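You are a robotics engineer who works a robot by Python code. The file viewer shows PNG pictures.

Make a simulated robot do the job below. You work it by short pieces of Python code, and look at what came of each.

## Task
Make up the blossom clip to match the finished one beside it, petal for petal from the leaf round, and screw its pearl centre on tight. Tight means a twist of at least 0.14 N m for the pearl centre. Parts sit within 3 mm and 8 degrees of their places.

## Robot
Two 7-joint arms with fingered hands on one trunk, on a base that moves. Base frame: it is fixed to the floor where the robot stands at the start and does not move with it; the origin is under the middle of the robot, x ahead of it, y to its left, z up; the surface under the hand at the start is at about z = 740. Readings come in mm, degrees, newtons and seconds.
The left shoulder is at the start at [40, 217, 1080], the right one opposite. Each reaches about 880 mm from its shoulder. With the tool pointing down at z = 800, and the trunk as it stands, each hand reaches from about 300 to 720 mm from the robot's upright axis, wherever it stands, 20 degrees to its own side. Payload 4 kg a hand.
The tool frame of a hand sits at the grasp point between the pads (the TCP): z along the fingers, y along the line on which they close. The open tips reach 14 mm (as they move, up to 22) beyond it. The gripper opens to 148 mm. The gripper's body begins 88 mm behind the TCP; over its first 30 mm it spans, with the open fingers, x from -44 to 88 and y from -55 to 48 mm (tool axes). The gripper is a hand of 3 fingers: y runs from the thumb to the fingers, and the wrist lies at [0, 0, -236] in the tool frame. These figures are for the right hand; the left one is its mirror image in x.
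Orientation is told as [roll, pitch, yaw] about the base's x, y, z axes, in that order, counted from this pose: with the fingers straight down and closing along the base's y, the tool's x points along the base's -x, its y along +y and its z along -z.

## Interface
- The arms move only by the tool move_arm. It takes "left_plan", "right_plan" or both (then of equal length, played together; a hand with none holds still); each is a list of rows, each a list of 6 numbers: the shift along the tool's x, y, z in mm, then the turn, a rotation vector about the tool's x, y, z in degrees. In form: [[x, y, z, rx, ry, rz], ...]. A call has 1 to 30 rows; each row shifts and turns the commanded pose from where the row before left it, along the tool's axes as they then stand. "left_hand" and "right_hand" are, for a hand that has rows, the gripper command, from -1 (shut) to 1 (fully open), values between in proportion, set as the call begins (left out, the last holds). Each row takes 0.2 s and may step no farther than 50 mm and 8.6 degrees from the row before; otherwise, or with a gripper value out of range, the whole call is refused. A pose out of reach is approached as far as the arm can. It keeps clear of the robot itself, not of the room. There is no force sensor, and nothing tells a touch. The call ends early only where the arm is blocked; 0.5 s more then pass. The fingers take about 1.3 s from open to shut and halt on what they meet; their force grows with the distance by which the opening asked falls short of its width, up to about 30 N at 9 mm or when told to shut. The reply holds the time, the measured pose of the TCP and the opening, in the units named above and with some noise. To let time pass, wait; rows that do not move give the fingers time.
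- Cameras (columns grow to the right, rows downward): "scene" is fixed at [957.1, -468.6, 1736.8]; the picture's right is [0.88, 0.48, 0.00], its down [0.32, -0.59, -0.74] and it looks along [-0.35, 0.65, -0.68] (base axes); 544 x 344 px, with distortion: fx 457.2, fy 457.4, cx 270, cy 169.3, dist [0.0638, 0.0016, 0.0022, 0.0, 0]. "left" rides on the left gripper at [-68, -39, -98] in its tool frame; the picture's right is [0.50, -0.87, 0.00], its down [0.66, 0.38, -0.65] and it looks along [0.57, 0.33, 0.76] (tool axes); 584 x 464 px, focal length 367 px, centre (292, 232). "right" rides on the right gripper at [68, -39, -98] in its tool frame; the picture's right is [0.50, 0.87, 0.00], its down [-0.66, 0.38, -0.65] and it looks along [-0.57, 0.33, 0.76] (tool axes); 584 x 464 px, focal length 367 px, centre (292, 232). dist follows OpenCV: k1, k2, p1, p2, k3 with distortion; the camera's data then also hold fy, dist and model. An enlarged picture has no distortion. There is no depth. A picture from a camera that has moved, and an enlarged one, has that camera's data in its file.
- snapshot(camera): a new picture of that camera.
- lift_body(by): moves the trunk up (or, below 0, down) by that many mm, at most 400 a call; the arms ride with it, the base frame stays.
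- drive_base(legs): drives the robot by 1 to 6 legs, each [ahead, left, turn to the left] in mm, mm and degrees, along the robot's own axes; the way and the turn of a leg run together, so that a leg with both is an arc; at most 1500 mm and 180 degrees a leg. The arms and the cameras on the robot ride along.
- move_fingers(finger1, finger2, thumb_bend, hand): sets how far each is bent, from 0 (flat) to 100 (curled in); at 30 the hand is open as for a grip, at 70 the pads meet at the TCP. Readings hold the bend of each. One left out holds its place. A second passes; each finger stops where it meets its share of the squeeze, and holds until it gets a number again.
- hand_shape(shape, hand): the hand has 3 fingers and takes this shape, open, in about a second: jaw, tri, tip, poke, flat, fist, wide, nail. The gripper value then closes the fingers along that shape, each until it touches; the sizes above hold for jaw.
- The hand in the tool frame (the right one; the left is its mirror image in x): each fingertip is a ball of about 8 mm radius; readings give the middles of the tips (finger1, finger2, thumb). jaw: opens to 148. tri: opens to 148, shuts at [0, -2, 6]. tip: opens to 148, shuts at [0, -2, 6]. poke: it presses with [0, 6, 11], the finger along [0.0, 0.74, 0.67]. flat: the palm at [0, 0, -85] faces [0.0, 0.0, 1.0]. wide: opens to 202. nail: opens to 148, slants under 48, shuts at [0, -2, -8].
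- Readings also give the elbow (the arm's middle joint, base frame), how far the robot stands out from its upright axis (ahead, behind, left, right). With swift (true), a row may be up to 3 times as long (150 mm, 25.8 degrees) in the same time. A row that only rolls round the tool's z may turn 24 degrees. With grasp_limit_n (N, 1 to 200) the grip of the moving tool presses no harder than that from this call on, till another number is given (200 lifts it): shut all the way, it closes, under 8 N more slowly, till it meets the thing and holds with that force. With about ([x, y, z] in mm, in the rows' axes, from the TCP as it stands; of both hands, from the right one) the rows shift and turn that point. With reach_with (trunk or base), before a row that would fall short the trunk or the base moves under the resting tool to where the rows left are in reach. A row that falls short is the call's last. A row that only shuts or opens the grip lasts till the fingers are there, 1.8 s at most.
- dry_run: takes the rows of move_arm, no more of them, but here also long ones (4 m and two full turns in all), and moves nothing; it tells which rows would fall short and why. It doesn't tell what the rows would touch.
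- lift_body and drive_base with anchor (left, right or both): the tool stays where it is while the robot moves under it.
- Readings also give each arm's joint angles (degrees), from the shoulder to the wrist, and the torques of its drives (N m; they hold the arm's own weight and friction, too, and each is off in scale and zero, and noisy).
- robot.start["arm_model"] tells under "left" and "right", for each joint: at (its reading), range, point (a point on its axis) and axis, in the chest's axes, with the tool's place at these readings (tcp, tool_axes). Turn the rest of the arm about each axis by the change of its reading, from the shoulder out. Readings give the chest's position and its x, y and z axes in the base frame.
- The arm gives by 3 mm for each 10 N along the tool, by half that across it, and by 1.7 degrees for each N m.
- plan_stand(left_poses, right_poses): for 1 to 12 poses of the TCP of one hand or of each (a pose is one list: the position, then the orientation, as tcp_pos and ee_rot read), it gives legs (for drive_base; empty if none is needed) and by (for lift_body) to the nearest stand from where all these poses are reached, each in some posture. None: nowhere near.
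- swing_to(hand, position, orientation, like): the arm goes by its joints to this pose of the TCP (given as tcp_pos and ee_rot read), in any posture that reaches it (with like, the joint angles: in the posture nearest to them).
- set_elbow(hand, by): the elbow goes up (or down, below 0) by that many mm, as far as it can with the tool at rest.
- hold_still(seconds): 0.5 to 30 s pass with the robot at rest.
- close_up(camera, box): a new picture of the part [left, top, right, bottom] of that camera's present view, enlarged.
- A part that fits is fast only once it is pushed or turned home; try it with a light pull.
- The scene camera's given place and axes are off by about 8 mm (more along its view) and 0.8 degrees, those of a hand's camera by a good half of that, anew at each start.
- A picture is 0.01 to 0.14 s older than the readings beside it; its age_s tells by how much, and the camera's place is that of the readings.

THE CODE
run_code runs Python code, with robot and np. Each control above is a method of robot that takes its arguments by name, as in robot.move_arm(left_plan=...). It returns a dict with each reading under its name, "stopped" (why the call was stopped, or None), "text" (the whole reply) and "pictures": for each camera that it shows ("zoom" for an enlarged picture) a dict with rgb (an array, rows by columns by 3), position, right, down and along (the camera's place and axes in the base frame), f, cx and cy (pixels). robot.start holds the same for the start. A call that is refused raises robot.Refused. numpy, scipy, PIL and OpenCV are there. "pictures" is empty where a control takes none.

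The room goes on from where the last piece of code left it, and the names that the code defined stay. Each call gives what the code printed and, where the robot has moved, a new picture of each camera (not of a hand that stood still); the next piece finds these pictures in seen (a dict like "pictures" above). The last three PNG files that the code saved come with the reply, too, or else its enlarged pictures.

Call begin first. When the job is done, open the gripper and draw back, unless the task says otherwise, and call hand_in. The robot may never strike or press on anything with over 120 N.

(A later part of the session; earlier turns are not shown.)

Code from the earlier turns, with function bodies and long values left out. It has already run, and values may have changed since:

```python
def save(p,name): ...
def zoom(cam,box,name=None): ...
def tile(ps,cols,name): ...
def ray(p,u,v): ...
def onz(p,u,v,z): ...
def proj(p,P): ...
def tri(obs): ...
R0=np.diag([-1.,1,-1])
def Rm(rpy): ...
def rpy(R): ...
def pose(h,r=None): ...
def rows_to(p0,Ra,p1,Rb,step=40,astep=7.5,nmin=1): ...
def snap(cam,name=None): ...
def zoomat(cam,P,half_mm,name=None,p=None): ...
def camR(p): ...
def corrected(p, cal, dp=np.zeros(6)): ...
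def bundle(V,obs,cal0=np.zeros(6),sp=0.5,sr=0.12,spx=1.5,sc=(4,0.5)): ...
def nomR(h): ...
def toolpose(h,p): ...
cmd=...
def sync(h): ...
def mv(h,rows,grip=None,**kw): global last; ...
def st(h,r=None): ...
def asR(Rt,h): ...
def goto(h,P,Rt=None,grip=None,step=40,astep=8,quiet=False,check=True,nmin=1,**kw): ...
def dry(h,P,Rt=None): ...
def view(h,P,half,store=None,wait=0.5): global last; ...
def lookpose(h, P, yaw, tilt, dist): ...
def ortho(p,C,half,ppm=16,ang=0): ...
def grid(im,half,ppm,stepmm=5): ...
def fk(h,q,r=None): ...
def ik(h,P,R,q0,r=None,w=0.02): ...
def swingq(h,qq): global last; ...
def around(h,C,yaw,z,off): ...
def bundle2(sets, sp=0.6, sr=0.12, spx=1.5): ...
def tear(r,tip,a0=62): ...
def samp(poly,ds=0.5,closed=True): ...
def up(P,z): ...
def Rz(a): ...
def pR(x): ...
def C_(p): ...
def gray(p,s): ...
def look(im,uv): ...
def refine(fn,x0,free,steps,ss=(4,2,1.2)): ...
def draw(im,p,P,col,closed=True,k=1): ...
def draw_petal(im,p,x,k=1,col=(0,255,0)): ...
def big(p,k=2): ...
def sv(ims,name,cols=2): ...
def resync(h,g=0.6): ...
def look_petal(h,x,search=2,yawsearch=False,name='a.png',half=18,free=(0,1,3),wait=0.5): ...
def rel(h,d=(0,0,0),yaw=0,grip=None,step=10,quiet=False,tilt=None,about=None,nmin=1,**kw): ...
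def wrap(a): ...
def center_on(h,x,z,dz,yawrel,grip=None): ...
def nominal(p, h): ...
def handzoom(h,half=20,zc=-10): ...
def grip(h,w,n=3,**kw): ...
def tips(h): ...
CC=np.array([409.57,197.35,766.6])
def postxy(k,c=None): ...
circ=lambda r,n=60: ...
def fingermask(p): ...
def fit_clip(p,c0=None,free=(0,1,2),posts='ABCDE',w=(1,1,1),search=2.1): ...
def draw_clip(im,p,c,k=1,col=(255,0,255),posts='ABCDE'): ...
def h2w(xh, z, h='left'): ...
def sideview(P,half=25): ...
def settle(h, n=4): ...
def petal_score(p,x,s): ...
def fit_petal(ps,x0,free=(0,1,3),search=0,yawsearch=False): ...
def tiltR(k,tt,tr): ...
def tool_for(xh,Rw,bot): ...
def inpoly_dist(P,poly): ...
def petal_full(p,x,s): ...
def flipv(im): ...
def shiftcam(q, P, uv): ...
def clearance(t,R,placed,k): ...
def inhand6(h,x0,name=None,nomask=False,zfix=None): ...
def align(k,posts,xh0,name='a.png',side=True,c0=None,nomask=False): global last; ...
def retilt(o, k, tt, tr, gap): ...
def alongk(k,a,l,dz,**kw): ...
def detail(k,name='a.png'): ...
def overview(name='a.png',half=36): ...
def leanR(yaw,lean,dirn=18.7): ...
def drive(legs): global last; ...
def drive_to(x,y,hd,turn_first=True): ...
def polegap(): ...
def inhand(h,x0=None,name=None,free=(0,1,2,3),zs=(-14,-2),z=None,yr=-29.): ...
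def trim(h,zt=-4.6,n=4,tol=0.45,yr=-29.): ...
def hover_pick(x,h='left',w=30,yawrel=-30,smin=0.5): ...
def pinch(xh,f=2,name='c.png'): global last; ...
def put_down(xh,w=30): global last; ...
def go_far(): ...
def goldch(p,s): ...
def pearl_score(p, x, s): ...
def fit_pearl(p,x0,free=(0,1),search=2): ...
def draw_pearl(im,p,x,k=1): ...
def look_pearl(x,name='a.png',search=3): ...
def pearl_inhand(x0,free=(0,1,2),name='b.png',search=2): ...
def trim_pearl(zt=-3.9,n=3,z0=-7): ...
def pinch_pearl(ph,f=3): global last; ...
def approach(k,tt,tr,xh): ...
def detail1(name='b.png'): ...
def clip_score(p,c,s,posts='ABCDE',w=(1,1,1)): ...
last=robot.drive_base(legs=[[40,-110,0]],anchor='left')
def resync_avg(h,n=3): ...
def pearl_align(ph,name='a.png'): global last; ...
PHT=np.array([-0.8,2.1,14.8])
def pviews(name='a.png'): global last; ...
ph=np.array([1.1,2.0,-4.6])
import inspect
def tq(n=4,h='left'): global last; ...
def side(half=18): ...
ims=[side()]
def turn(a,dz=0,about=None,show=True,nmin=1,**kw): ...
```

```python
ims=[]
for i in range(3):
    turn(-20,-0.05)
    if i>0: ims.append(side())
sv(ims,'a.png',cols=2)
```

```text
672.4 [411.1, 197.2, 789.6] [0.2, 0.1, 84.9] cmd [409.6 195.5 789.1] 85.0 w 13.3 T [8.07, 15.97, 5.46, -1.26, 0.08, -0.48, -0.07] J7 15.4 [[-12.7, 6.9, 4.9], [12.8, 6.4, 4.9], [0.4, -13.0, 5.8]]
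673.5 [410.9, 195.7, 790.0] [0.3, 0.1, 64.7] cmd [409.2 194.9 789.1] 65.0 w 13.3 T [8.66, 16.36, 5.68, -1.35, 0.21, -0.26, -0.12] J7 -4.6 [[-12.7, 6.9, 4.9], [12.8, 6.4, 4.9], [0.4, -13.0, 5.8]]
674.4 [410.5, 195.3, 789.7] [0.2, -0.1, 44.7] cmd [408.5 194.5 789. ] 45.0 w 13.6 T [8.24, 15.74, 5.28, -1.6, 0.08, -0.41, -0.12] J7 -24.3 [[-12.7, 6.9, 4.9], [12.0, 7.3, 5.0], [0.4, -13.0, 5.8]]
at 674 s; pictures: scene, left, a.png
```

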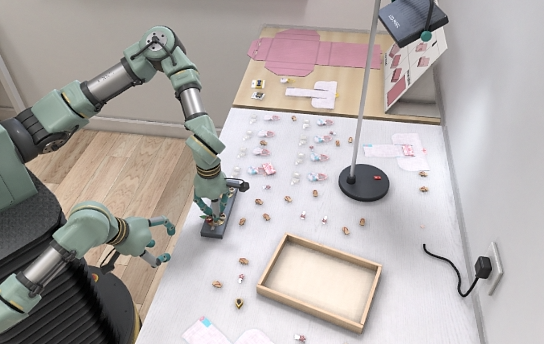

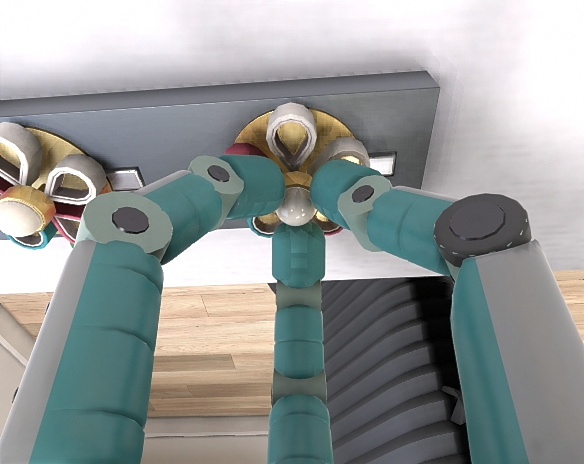

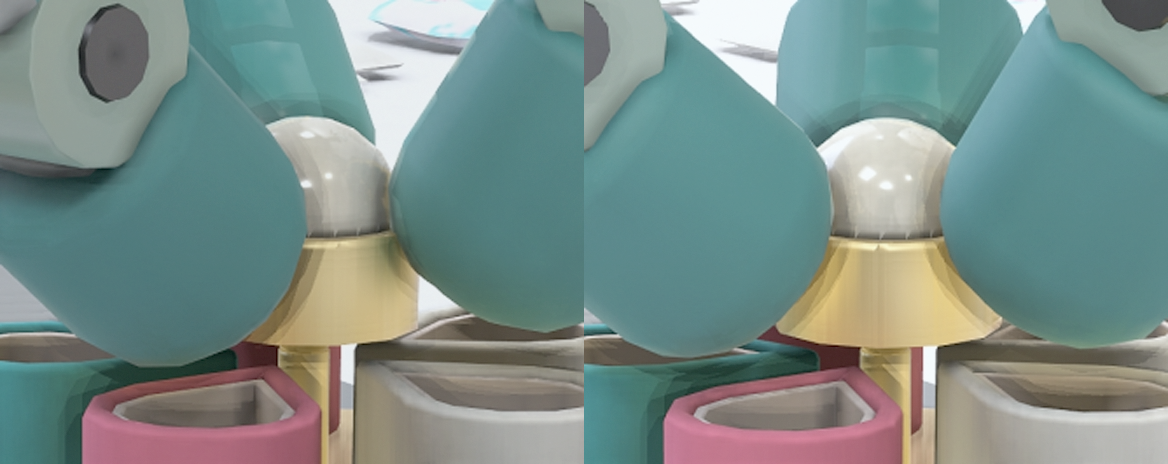

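```python
ims=[side()]
for i in range(6):
    turn(-20,-0.05)
ims.append(side())
sv(ims,'a.png',cols=2)
```

```text
675.5 [408.9, 196.6, 789.7] [-0.1, 0.3, 24.6] cmd [407.8 194.3 789. ] 25.0 w 13.8 T [8.56, 14.54, 4.51, -1.31, -0.05, -0.16, -0.08] J7 -44.7 [[-12.7, 6.9, 4.9], [12.1, 8.1, 5.0], [0.4, -13.0, 5.8]]
676.6 [409.1, 195.5, 788.8] [0.0, -0.1, 4.7] cmd [407.  194.4 788.9] 5.0 w 14.4 T [8.72, 15.58, 5.11, -0.37, 0.45, -0.19, -0.13] J7 -63.8 [[-14.1, 6.6, 5.3], [12.1, 8.1, 5.0], [-0.3, -13.0, 5.0]]
677.5 [409.2, 195.2, 788.3] [0.0, 0.0, -15.1] cmd [406.3 194.7 788.9] -15.0 w 14.4 T [7.51, 15.41, 5.25, -0.84, 0.38, -0.44, -0.1] J7 -83.7 [[-13.8, 8.1, 5.2], [12.1, 8.1, 5.0], [-0.1, -12.0, 4.5]]
678.6 [409.0, 195.4, 788.8] [0.2, 0.1, -35.3] cmd [405.7 195.3 788.8] -35.0 w 14.3 T [7.9, 15.56, 5.6, -1.1, 0.49, -0.47, -0.11] J7 -103.8 [[-13.8, 8.1, 5.2], [13.0, 6.9, 5.5], [-0.1, -12.0, 4.5]]
679.5 [407.5, 198.2, 789.8] [0.0, 0.1, -55.3] cmd [405.4 196.  788.8] -55.0 w 13.9 T [8.33, 14.33, 4.31, -0.48, 0.28, 0.14, -0.11] J7 -123.9 [[-12.3, 8.2, 5.9], [11.9, 8.0, 4.8], [-0.1, -12.4, 5.2]]
680.6 [407.3, 197.8, 789.0] [0.0, 0.1, -75.1] cmd [405.4 196.7 788.7] -75.0 w 14.0 T [7.54, 14.78, 4.37, -0.28, 0.64, -0.12, -0.11] J7 -143.6 [[-12.3, 8.2, 5.9], [11.9, 8.0, 4.8], [-0.2, -11.2, 5.4]]
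at 681 s; pictures: scene, left, a.png
```

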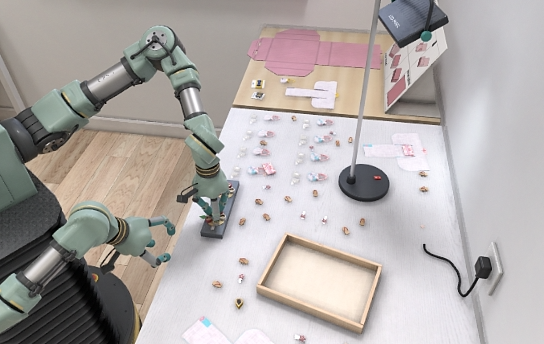

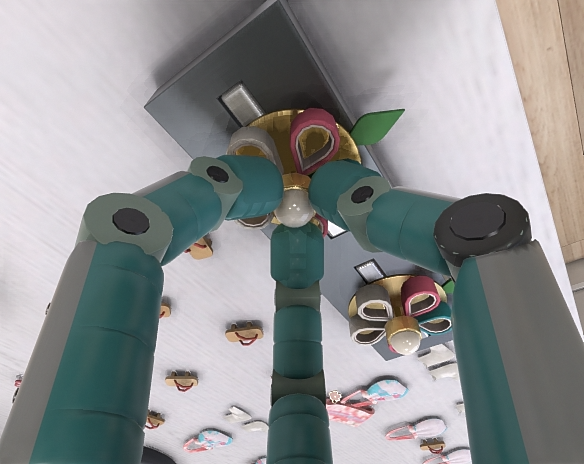

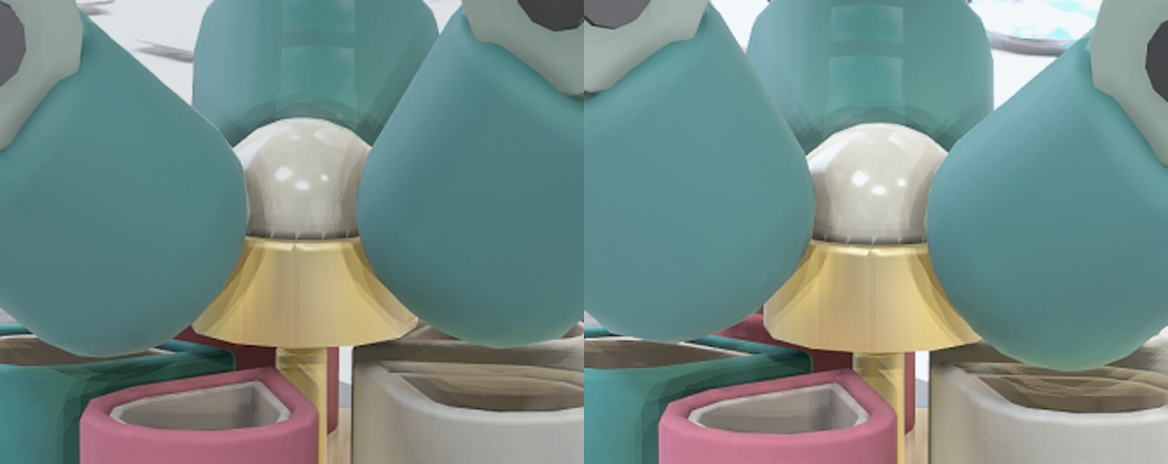

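```python
rel('left',[0.5,0.2,0.6],step=1)
grip('left',36,n=3,grasp_limit_n=4)
rel('left',[0,0,4],step=2)
print(last['left_fingertips'])
print(tq())
q=pviews('a.png')
```

```text
left t 680.9 [407.5, 197.9, 789.3] [0.0, 0.2, -75.2] err [ 1.63  0.96 -0.  ] [ 0.19  0.05 -0.2 ] w 14.0 J [-31.7, 120.7, 11.3, 109.2, -90.6, 71.1, -143.9]
left t 683.3 [407.5, 196.9, 791.8] [0.0, 0.1, -75.2] err [ 1.63 -0.04 -1.5 ] [ 0.1   0.03 -0.2 ] w 34.8 J [-31.1, 120.7, 11.1, 109.2, -90.3, 71.5, -144.3]
[[-21.9, 12.9, 5.3], [22.6, 12.9, 6.6], [0.0, -25.9, 5.7]]
(array([ 8.81, 15.87,  5.5 , -1.21,  0.12, -0.23, -0.05]), array([407.5, 197. , 791.7]))
at 686 s; pictures: scene, left, a.png
```

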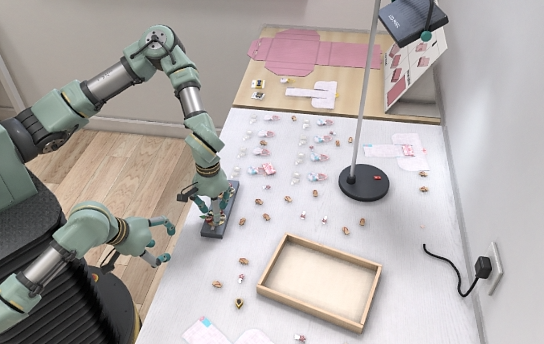

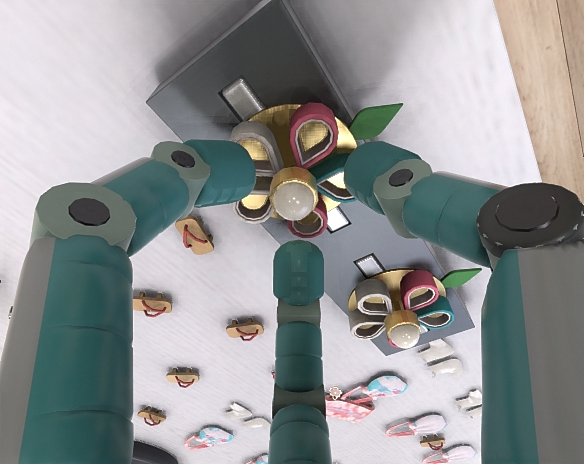

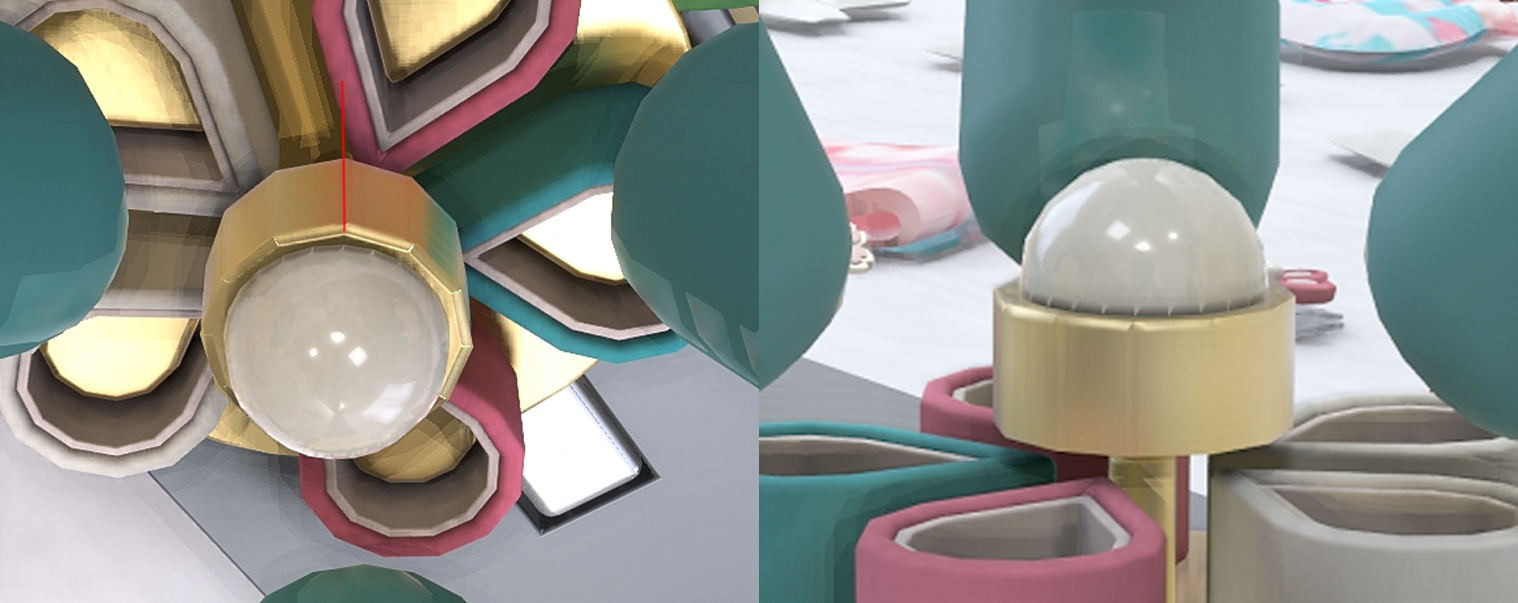

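```python
sc0=robot.snapshot(camera='scene')['pictures']['scene']
z0=zoom('scene',[180,165,260,250],'z0.png')
for i in range(3):
    turn(100,0)
q=pviews('a.png')
```

```text
688.8 [410.5, 196.4, 793.8] [-0.2, 0.3, 24.9] cmd [408.3 194.5 793.3] 25.0 w 34.8 T [9.22, 16.32, 5.43, -1.13, 0.2, -0.2, 0.0] J7 -44.9 [[-21.9, 12.9, 5.3], [22.6, 12.9, 6.6], [0.0, -25.9, 5.7]]
691.9 [412.4, 198.2, 792.0] [0.1, -0.1, 124.6] cmd [410.3 197.3 793.3] 125.0 w 34.8 T [9.29, 15.24, 5.09, -1.0, 0.02, -0.12, 0.03] J7 54.8 [[-21.9, 12.9, 5.3], [22.6, 12.9, 6.6], [0.0, -25.9, 5.7]]
695.0 [408.9, 199.3, 792.5] [-0.1, -0.2, -135.4] cmd [407.2 198.8 793.3] -135.0 w 34.8 T [8.42, 15.66, 5.76, -1.18, 0.18, -0.13, -0.1] J7 154.5 [[-21.9, 12.9, 5.3], [22.6, 12.9, 6.6], [0.0, -25.9, 5.7]]
at 696 s; pictures: scene, left, z0.png, a.png
```

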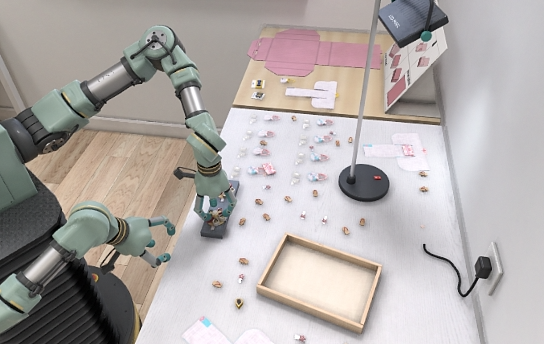

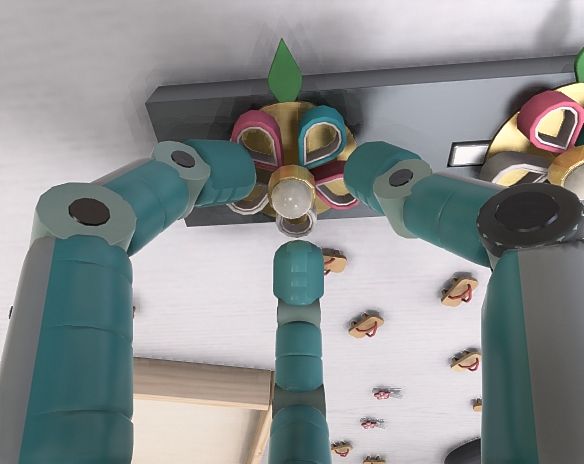

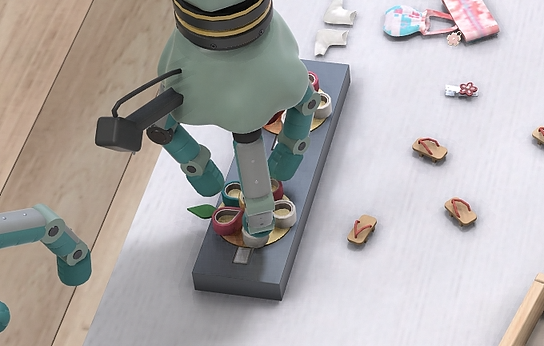

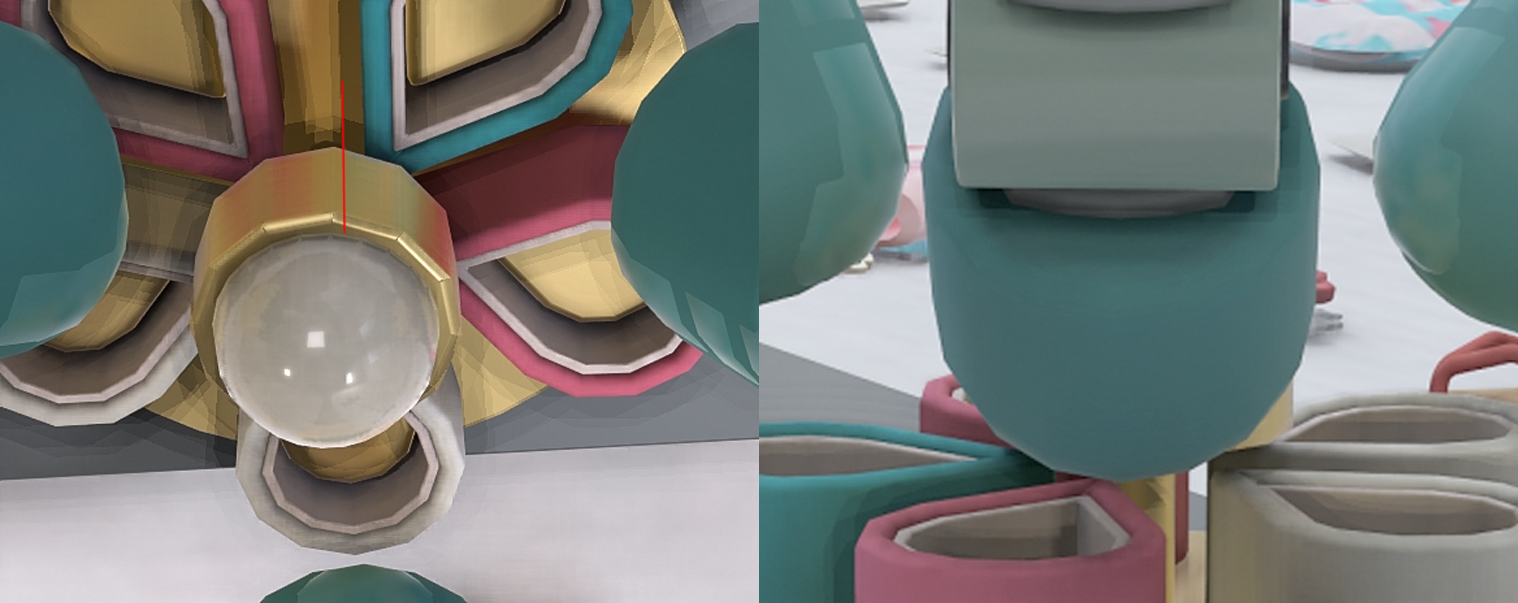

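```python
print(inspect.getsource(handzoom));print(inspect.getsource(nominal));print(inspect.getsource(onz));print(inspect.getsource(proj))
zh=handzoom('left',20,-14);q=nominal(zh,'left')
print(proj(q,np.array([ph]))*1.3)
for zc in (-7.5,-8,-8.5):
    print(zc,onz(q,np.array([327,337])/1.3,zc))
```

```text
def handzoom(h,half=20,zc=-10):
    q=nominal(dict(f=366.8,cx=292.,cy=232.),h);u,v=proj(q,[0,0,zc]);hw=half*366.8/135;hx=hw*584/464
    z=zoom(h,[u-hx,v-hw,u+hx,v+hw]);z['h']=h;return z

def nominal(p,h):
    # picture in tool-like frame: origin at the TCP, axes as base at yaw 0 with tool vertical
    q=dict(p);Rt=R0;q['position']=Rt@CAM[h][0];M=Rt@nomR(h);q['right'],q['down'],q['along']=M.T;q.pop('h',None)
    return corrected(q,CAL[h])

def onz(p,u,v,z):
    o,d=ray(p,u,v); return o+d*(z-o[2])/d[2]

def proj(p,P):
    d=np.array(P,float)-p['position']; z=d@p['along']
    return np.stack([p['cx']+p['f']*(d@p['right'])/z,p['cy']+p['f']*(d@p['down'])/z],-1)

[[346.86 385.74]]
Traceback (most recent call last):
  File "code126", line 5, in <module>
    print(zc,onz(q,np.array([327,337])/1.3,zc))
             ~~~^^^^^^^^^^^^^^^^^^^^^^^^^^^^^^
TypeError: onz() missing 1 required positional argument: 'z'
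at 696 s; pictures: 1383_zoom.png
```

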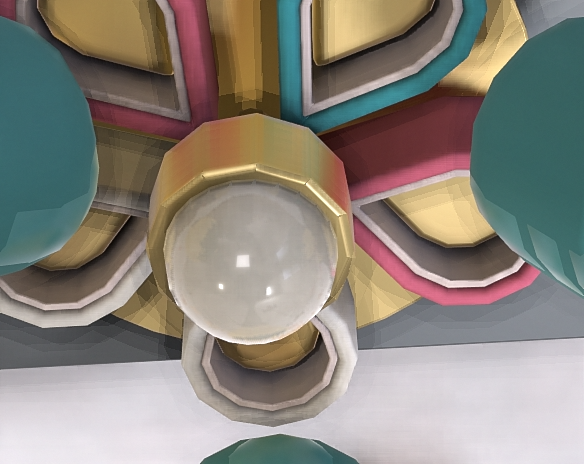

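```python
for zc in (-7.5,-8,-8.5):
    print(zc,onz(q,251.5,259,zc))
print(R0)
```

```text
-7.5 [ 3.28  2.2  -7.5 ]
-8 [ 2.97  2.38 -8.  ]
-8.5 [ 2.66  2.56 -8.5 ]
[[-1.  0.  0.]
 [ 0.  1.  0.]
 [ 0.  0. -1.]]
at 696 s; pictures: none, as the robot has not moved
```

```python
def hrel(d,dz=0):
    y=rpy(cmd['left'][1])[2]
    rel('left',Rz(y)@np.array([d[0],d[1],0])+[0,0,dz],step=1.5)
hrel([1.6,0.6],-4.2)
q=pviews('a.png');print(tq(2))
```

```text
left t 696.5 [407.4, 196.7, 789.9] [-0.1, -0.3, -135.5] err [ 0.92 -0.51  0.8 ] [-0.14  0.28 -0.5 ] w 34.8 J [-31.6, 120.6, 11.4, 108.8, -90.2, 71.4, 155.1]
(array([ 8.93, 15.78,  5.32, -1.25,  0.15, -0.18, -0.07]), array([407.6, 196.8, 789.8]))
at 698 s; pictures: scene, a.png
```

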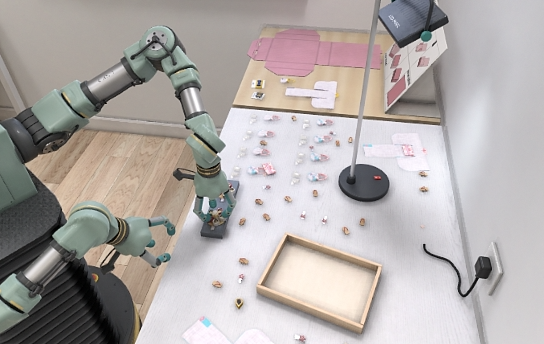

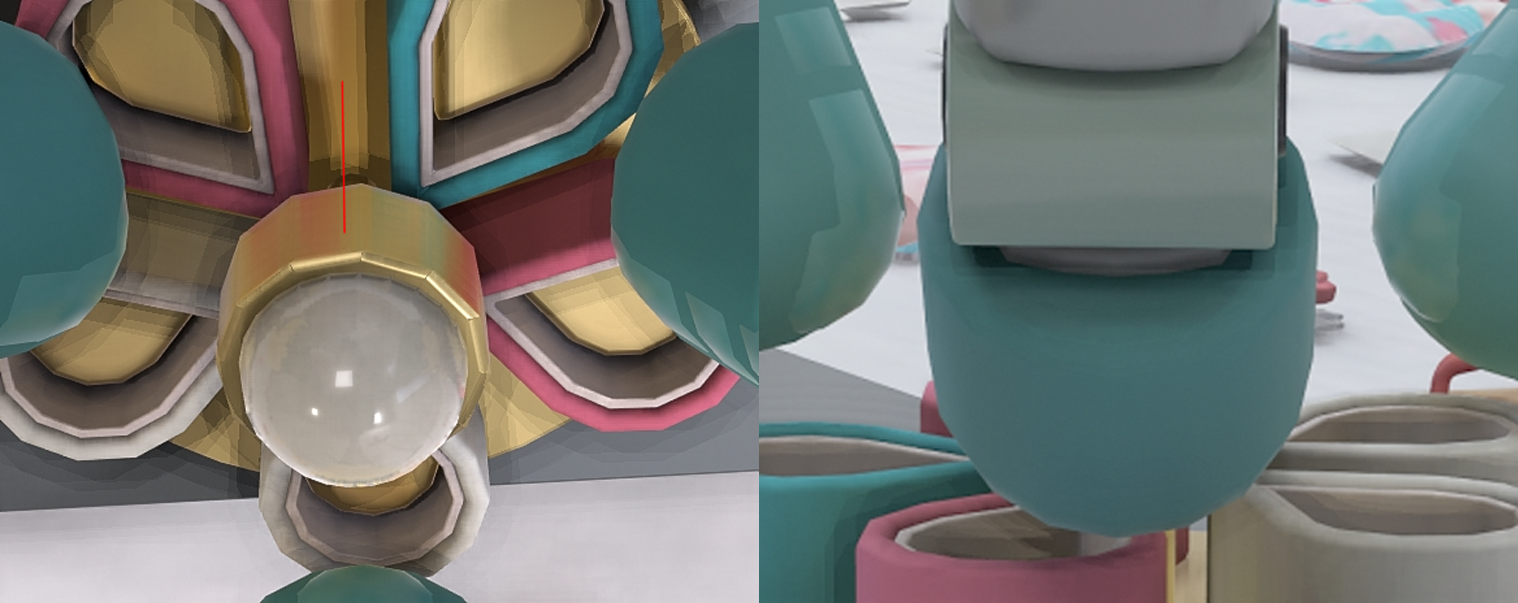

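```python
rel('left',[0,0,-0.8],step=1)
grip('left',0,n=1,grasp_limit_n=5)
last=robot.hold_still(seconds=0.5)
print(last['left_gripper_width'],last['left_fingertips'],last['left_joint torques'])
PHT=np.array([-0.6,1.6,14.8])
ims=[]
for i in range(3):
    turn(-20,-0.05)
ims.append(side());ims.append(handzoom('left',20,-14)['rgb'])
sv(ims,'a.png',cols=2)
```

```text
left t 698.4 [411.2, 196.9, 789.2] [-0.1, -0.3, -135.5] err [ 4.72 -0.31  0.9 ] [-0.14  0.28 -0.5 ] w 34.8 J [-31.9, 120.5, 11.5, 108.6, -90.2, 71.2, 155.1]
11.6 [[-12.4, 7.5, 6.1], [12.9, 7.2, 5.5], [0.2, -13.7, 5.5]] [8.96, 16.22, 5.71, -1.21, 0.18, -0.17, -0.05]
701.3 [411.5, 197.1, 789.1] [0.1, -0.1, -155.4] cmd [407.1 197.4 788.3] -155.0 w 12.0 T [8.86, 16.51, 5.64, -1.12, 0.19, -0.37, -0.14] J7 135.4 [[-12.4, 7.5, 6.1], [12.9, 7.2, 5.5], [-0.4, -12.6, 6.1]]
702.3 [409.6, 198.0, 787.5] [0.1, -0.2, -175.4] cmd [407.6 197.3 788.2] -175.0 w 11.8 T [8.72, 15.88, 5.07, -0.78, 0.14, -0.36, -0.11] J7 115.0 [[-13.0, 6.6, 4.7], [12.9, 7.2, 5.5], [-0.4, -12.6, 6.1]]
703.3 [411.8, 198.3, 788.4] [0.1, -0.2, 164.6] cmd [408.2 197.  788.2] 165.0 w 11.9 T [8.78, 16.04, 6.09, -0.9, 0.2, -0.69, -0.07] J7 95.1 [[-14.1, 7.1, 5.4], [12.9, 7.2, 5.5], [-0.4, -12.6, 6.1]]
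at 703 s; pictures: scene, left, a.png
```

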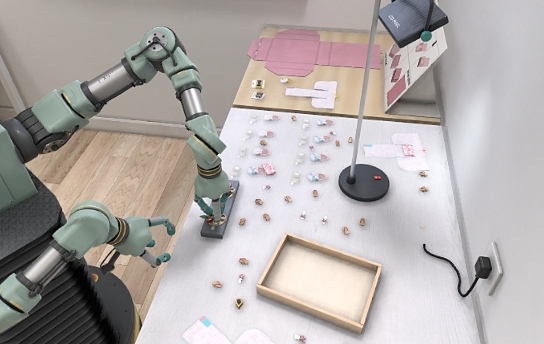

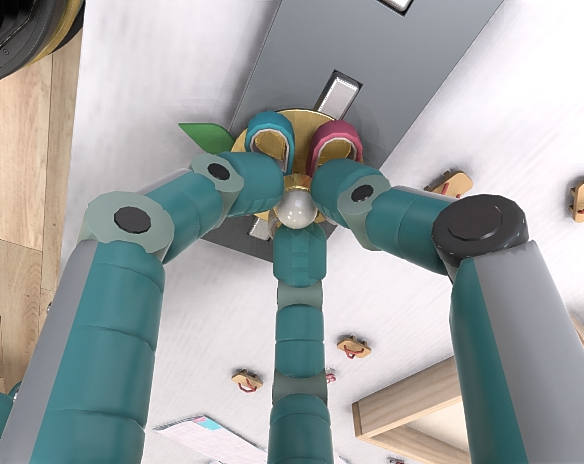

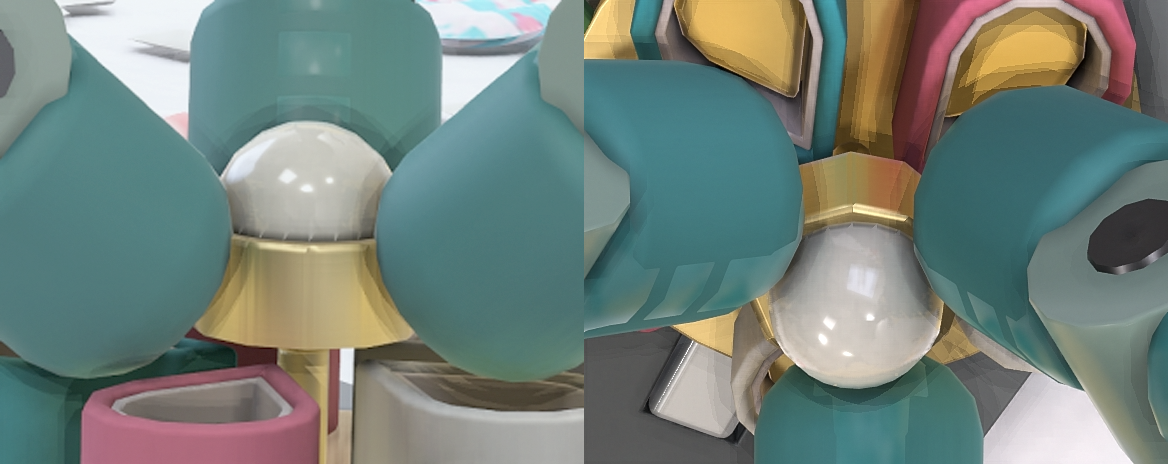

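```python
grip('left',28,n=2,grasp_limit_n=5)
rel('left',[0,0,3],step=3);rel('left',[0,0,-1.6],step=3)
grip('left',0,n=1,grasp_limit_n=5)
last=robot.hold_still(seconds=0.5)
ims=[side()]
for i in range(4):
    turn(-30,-0.05)
ims.append(side())
sv(ims,'a.png',cols=2)
```

```text
left t 705.4 [409.6, 198.0, 790.3] [0.1, -0.1, 164.6] err [ 1.42  0.95 -0.85] [-0.07  0.12 -0.4 ] w 26.4 J [-31.8, 120.6, 11.8, 108.4, -90.3, 71.8, 94.9]
left t 706.1 [411.0, 196.8, 789.9] [0.1, -0.2, 164.7] err [ 2.82 -0.25  0.35] [-0.04  0.22 -0.3 ] w 26.4 J [-32.1, 120.7, 11.9, 108.3, -90.3, 71.6, 95.0]
709.1 [411.7, 197.2, 791.6] [0.1, -0.1, 134.8] cmd [408.7 196.4 789.5] 135.0 w 8.5 T [7.46, 15.29, 5.75, -0.65, 0.71, -0.61, -0.1] J7 65.3 [[-11.3, 5.5, 5.1], [11.3, 5.7, 4.3], [-0.1, -12.4, 6.1]]
710.4 [411.0, 195.9, 791.6] [0.0, -0.2, 104.6] cmd [408.9 195.5 789.5] 105.0 w 10.4 T [7.39, 13.63, 4.72, -0.1, 0.66, -0.55, -0.13] J7 35.5 [[-11.0, 6.7, 4.7], [11.3, 5.7, 4.3], [0.0, -10.3, 4.6]]
711.7 [410.7, 195.3, 792.0] [0.0, -0.3, 74.8] cmd [408.6 194.7 789.4] 75.0 w 7.3 T [7.09, 14.7, 4.11, -0.91, 0.09, -0.65, -0.09] J7 5.9 [[-10.5, 7.5, 5.3], [9.2, 4.9, 4.6], [-0.3, -8.6, 4.9]]
712.8 [409.3, 195.0, 792.4] [0.3, 0.2, 44.8] cmd [407.9 194.1 789.4] 45.0 w 7.2 T [6.77, 14.43, 4.73, -1.06, 0.28, -0.53, -0.09] J7 -24.6 [[-10.5, 7.5, 5.3], [8.8, 5.2, 5.5], [-0.3, -8.6, 4.9]]
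at 713 s; pictures: scene, left, a.png
```

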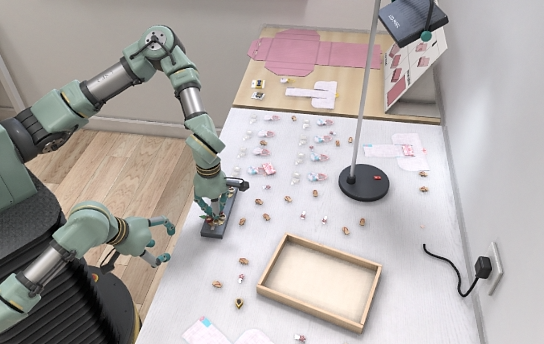

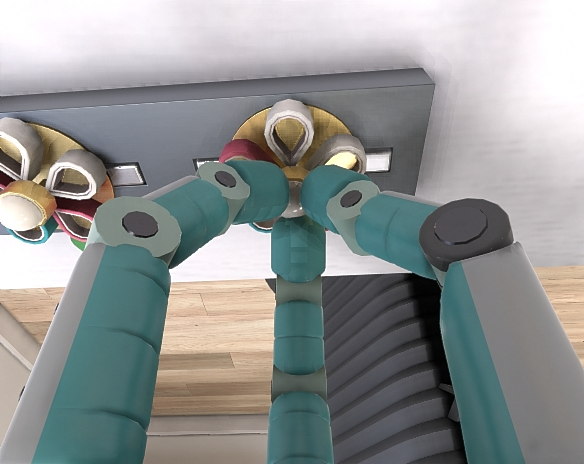

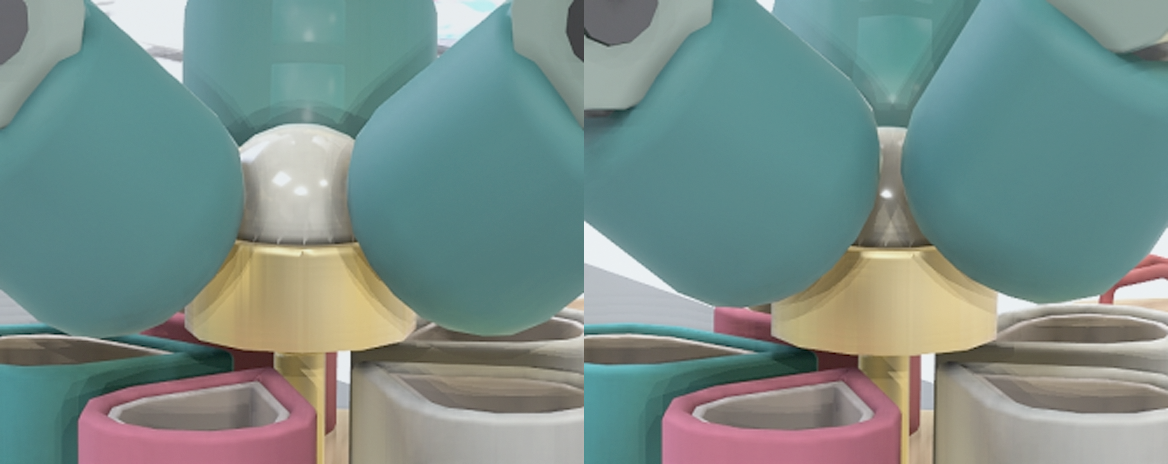

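```python
grip('left',30,n=3,grasp_limit_n=4)
rel('left',[0,0,2],step=3);rel('left',[0,0,-3.0],step=3)
q=pviews('b.png')
grip('left',0,n=1,grasp_limit_n=4)
last=robot.hold_still(seconds=0.5)
ims=[side()]
for i in range(4):
    turn(-30,-0.06)
ims.append(side())
sv(ims,'a.png',cols=2)
```

```text
left t 715.0 [410.9, 195.2, 792.8] [0.2, 0.3, 44.7] err [3.01 1.1  1.45] [-0.07  0.35 -0.3 ] w 31.1 J [-32.2, 121.5, 11.8, 108.4, -89.4, 71.1, -24.7]
left t 715.5 [409.4, 194.3, 788.1] [0.3, 0.3, 44.7] err [ 1.51  0.2  -0.25] [ 0.    0.42 -0.3 ] w 31.1 J [-32.7, 121.4, 11.8, 108.6, -89.6, 70.7, -24.2]
719.0 [410.2, 194.4, 788.5] [0.3, 0.1, 14.8] cmd [407.  194.  788.3] 15.0 w 11.0 T [8.89, 15.69, 5.21, -0.68, 0.64, -0.44, -0.1] J7 -53.4 [[-12.9, 9.3, 6.9], [11.2, 6.0, 5.7], [0.3, -11.6, 5.0]]
720.3 [408.1, 194.3, 789.7] [0.0, 0.3, -15.6] cmd [406.2 194.3 788.2] -15.0 w 10.9 T [8.56, 14.64, 5.18, -1.34, 0.28, -0.45, -0.12] J7 -84.3 [[-13.1, 8.0, 6.3], [12.3, 7.0, 5.5], [-0.2, -12.0, 6.5]]
721.5 [407.0, 194.8, 789.4] [-0.2, 0.3, -45.6] cmd [405.6 194.9 788.2] -45.0 w 11.2 T [8.62, 15.62, 5.08, -0.72, 0.45, -0.45, -0.11] J7 -114.3 [[-13.1, 8.0, 6.3], [11.8, 7.4, 5.7], [-0.2, -12.0, 6.5]]
722.8 [407.6, 196.7, 789.7] [-0.2, 0.0, -75.6] cmd [405.5 195.8 788.1] -75.0 w 11.1 T [7.86, 15.86, 5.73, -1.11, 0.5, -0.54, -0.12] J7 -144.5 [[-13.1, 7.1, 5.9], [11.8, 7.4, 5.7], [-0.2, -12.0, 6.5]]
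at 723 s; pictures: scene, left, b.png, a.png
```

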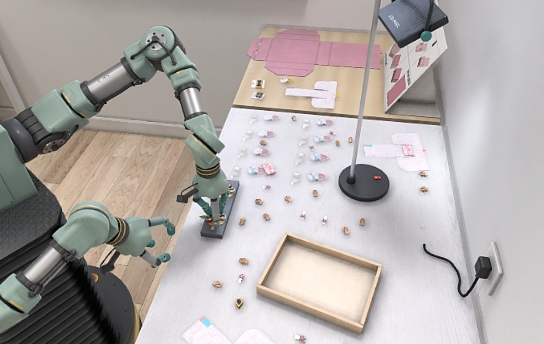

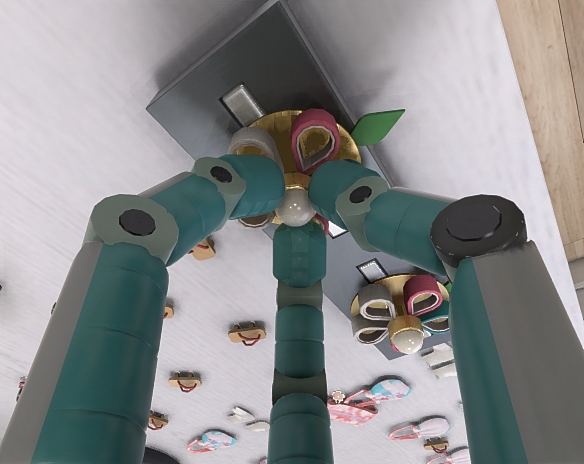

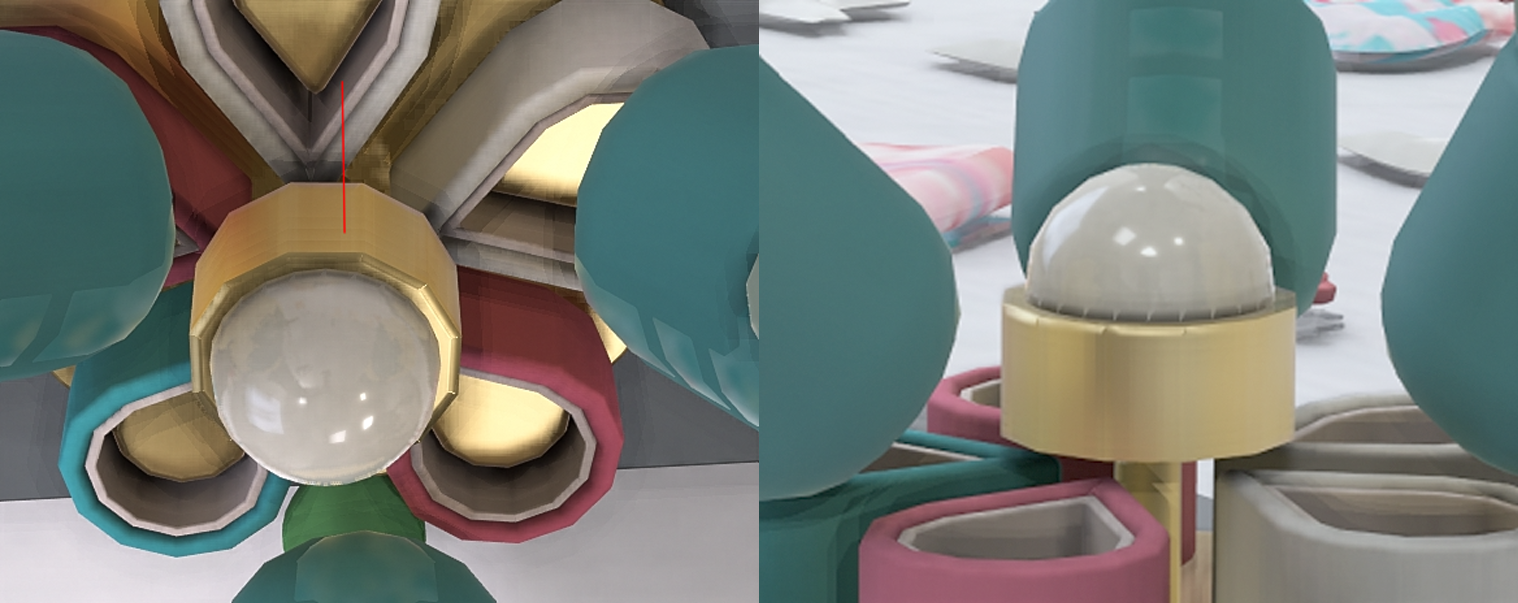

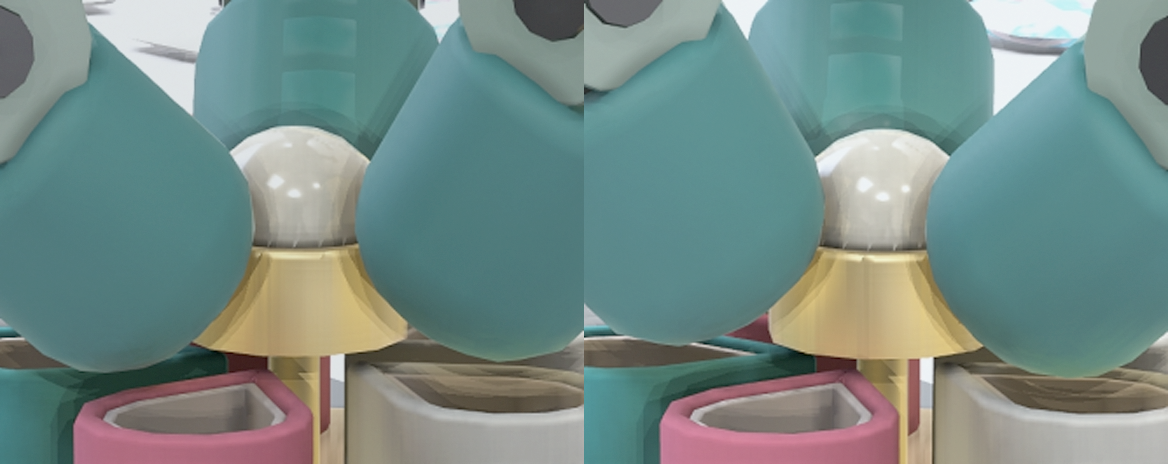

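```python
CP=np.array([407.1,196.5]);PHT=np.array([-0.45,1.0,14.8]);total=540
def cpose(yaw,z):
    R=Rm([0,0,yaw]);p=np.r_[CP,0]-R@np.r_[PHT[:2],0];p[2]=z;return p,R
print(cpose(-75,788),cmd['left'])
def toyaw(y0,y1,z0,z1,seg=100,show=False,**kw):
    n=int(np.ceil(abs(y1-y0)/seg))
    for i in range(1,n+1):
        y=y0+(y1-y0)*i/n;p,R=cpose(y,z0+(z1-z0)*i/n)
        goto('left',p,R,check=False,quiet=True,**kw)
        if show: print(round(y),last['left_tcp_pos'],last['left_ee_rot'],'w',last['left_gripper_width'],'T',last['left_joint torques'][3:],last['left_fingertips'])
def unwind(y0,y1=225,z=788):
    grip('left',32,n=3,grasp_limit_n=4)
    goto('left',*cpose(y0,792),check=False,quiet=True)
    toyaw(y0,y1,792,792)
    goto('left',*cpose(y1,z),check=False,step=1.5)
unwind(-75,225,788.0)
q=pviews('b.png')
```

```text
(array([406.02, 196.68, 788.  ]), array([[-0.26,  0.97,  0.  ],
       [ 0.97,  0.26,  0.  ],
       [ 0.  ,  0.  , -1.  ]])) [array([405.49, 195.82, 788.11]), array([[-0.26,  0.97,  0.  ],
       [ 0.97,  0.26,  0.  ],
       [ 0.  ,  0.  , -1.  ]])]
left t 735.2 [410.9, 198.5, 789.2] [-0.1, 0.0, -135.4] err [4.19 0.97 1.2 ] [ 0.07  0.07 -0.4 ] w 33.0 J [-31.8, 120.7, 11.5, 108.6, -90.4, 71.2, 155.3]
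at 736 s; pictures: scene, left, b.png
```

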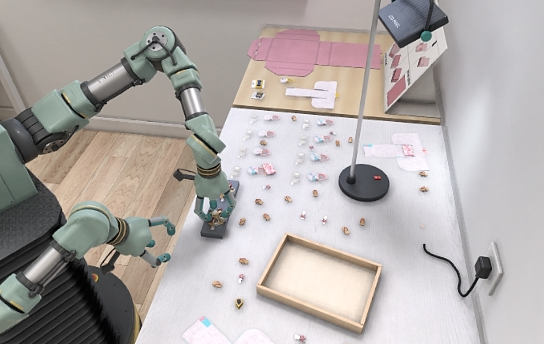

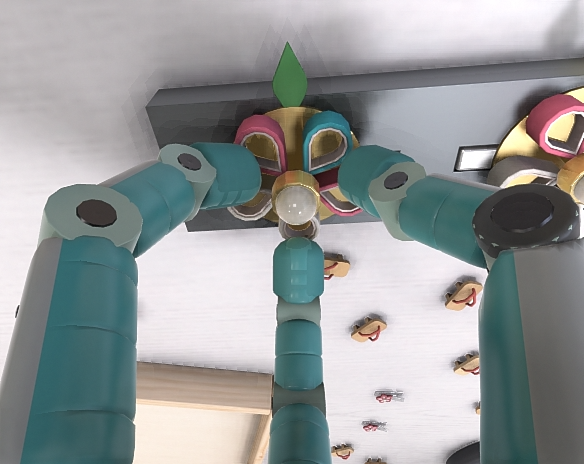

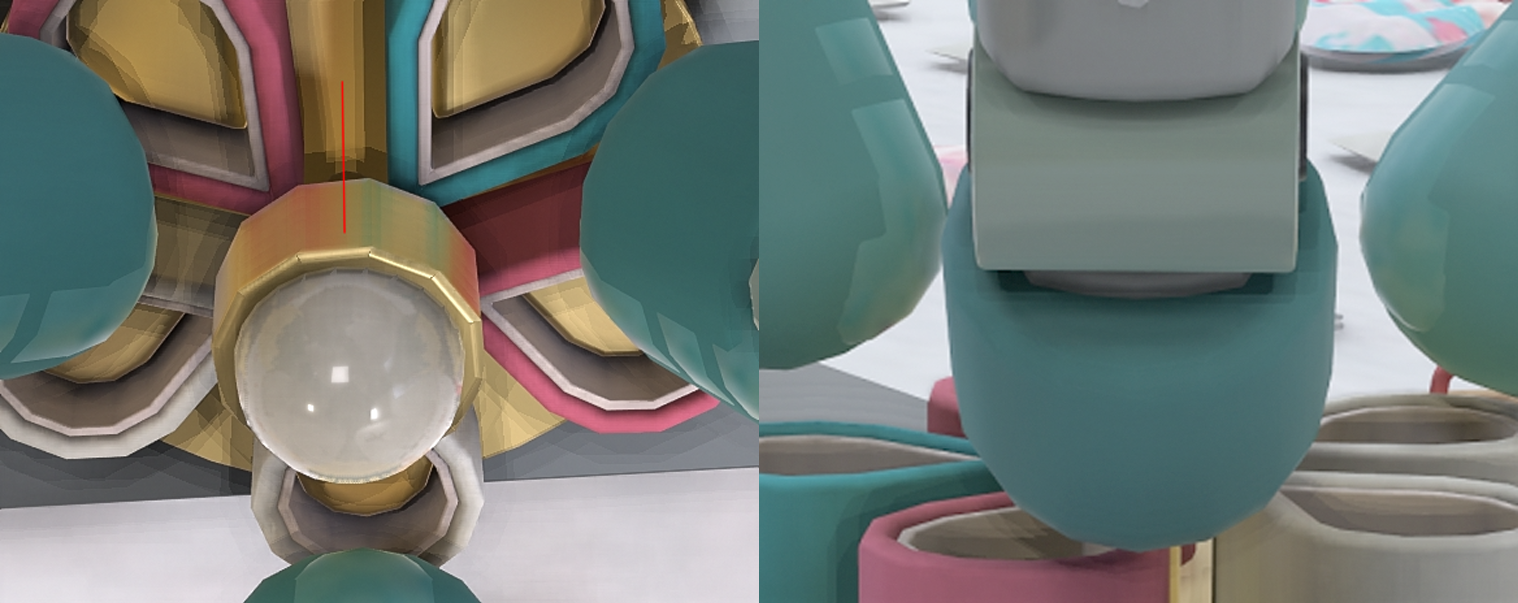

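```python
grip('left',0,n=1,grasp_limit_n=4)
ims=[]
toyaw(225,165,787.8,787.6,30,True);ims.append(side())
toyaw(165,45,787.6,787.4,40,True);ims.append(side())
toyaw(45,-75,787.4,787.2,40,True);ims.append(side())
ims.append(handzoom('left',20,-14)['rgb']);total+=300
sv(ims,'a.png',cols=2)
```

```text
195 [410.5, 198.6, 789.4] [0.0, -0.3, -165.3] w 13.9 T [-0.82, 0.23, -0.31, -0.05] [[-12.7, 7.7, 5.4], [12.8, 7.0, 5.7], [-0.1, -13.2, 5.5]]
165 [410.6, 198.0, 789.3] [-0.1, 0.2, 164.4] w 12.6 T [-0.17, 0.45, -0.38, -0.09] [[-12.6, 7.1, 5.0], [11.8, 6.4, 5.3], [-0.1, -13.2, 5.5]]
125 [409.5, 198.3, 789.5] [0.2, 0.1, 124.4] w 15.1 T [-0.8, 0.53, -0.03, -0.07] [[-13.0, 8.1, 5.1], [11.8, 6.4, 5.3], [0.2, -12.9, 4.9]]
85 [410.0, 195.3, 787.9] [0.0, 0.1, 84.5] w 15.1 T [-0.53, 0.7, -0.03, -0.08] [[-12.9, 6.5, 5.3], [11.8, 6.4, 5.3], [0.2, -12.9, 4.9]]
45 [409.5, 194.8, 787.9] [-0.1, 0.3, 44.3] w 15.2 T [-0.25, 0.45, -0.05, -0.07] [[-12.9, 6.5, 5.3], [11.8, 6.4, 5.3], [0.2, -12.9, 4.9]]
5 [408.7, 195.8, 788.7] [0.0, 0.3, 4.6] w 15.4 T [-1.36, 0.15, 0.05, -0.09] [[-12.9, 6.5, 5.3], [11.8, 6.4, 5.3], [0.5, -12.1, 5.3]]
-35 [408.2, 195.8, 788.8] [-0.1, 0.3, -35.6] w 15.0 T [-1.25, 0.18, -0.24, -0.12] [[-11.2, 7.8, 3.8], [11.8, 6.4, 5.3], [0.5, -12.1, 5.3]]
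-75 [407.8, 196.2, 789.7] [0.0, 0.0, -75.5] w 13.9 T [-1.09, 0.08, -0.47, -0.04] [[-11.0, 7.4, 5.1], [11.8, 6.4, 5.3], [-0.4, -11.2, 4.7]]
at 748 s; pictures: scene, left, a.png
```

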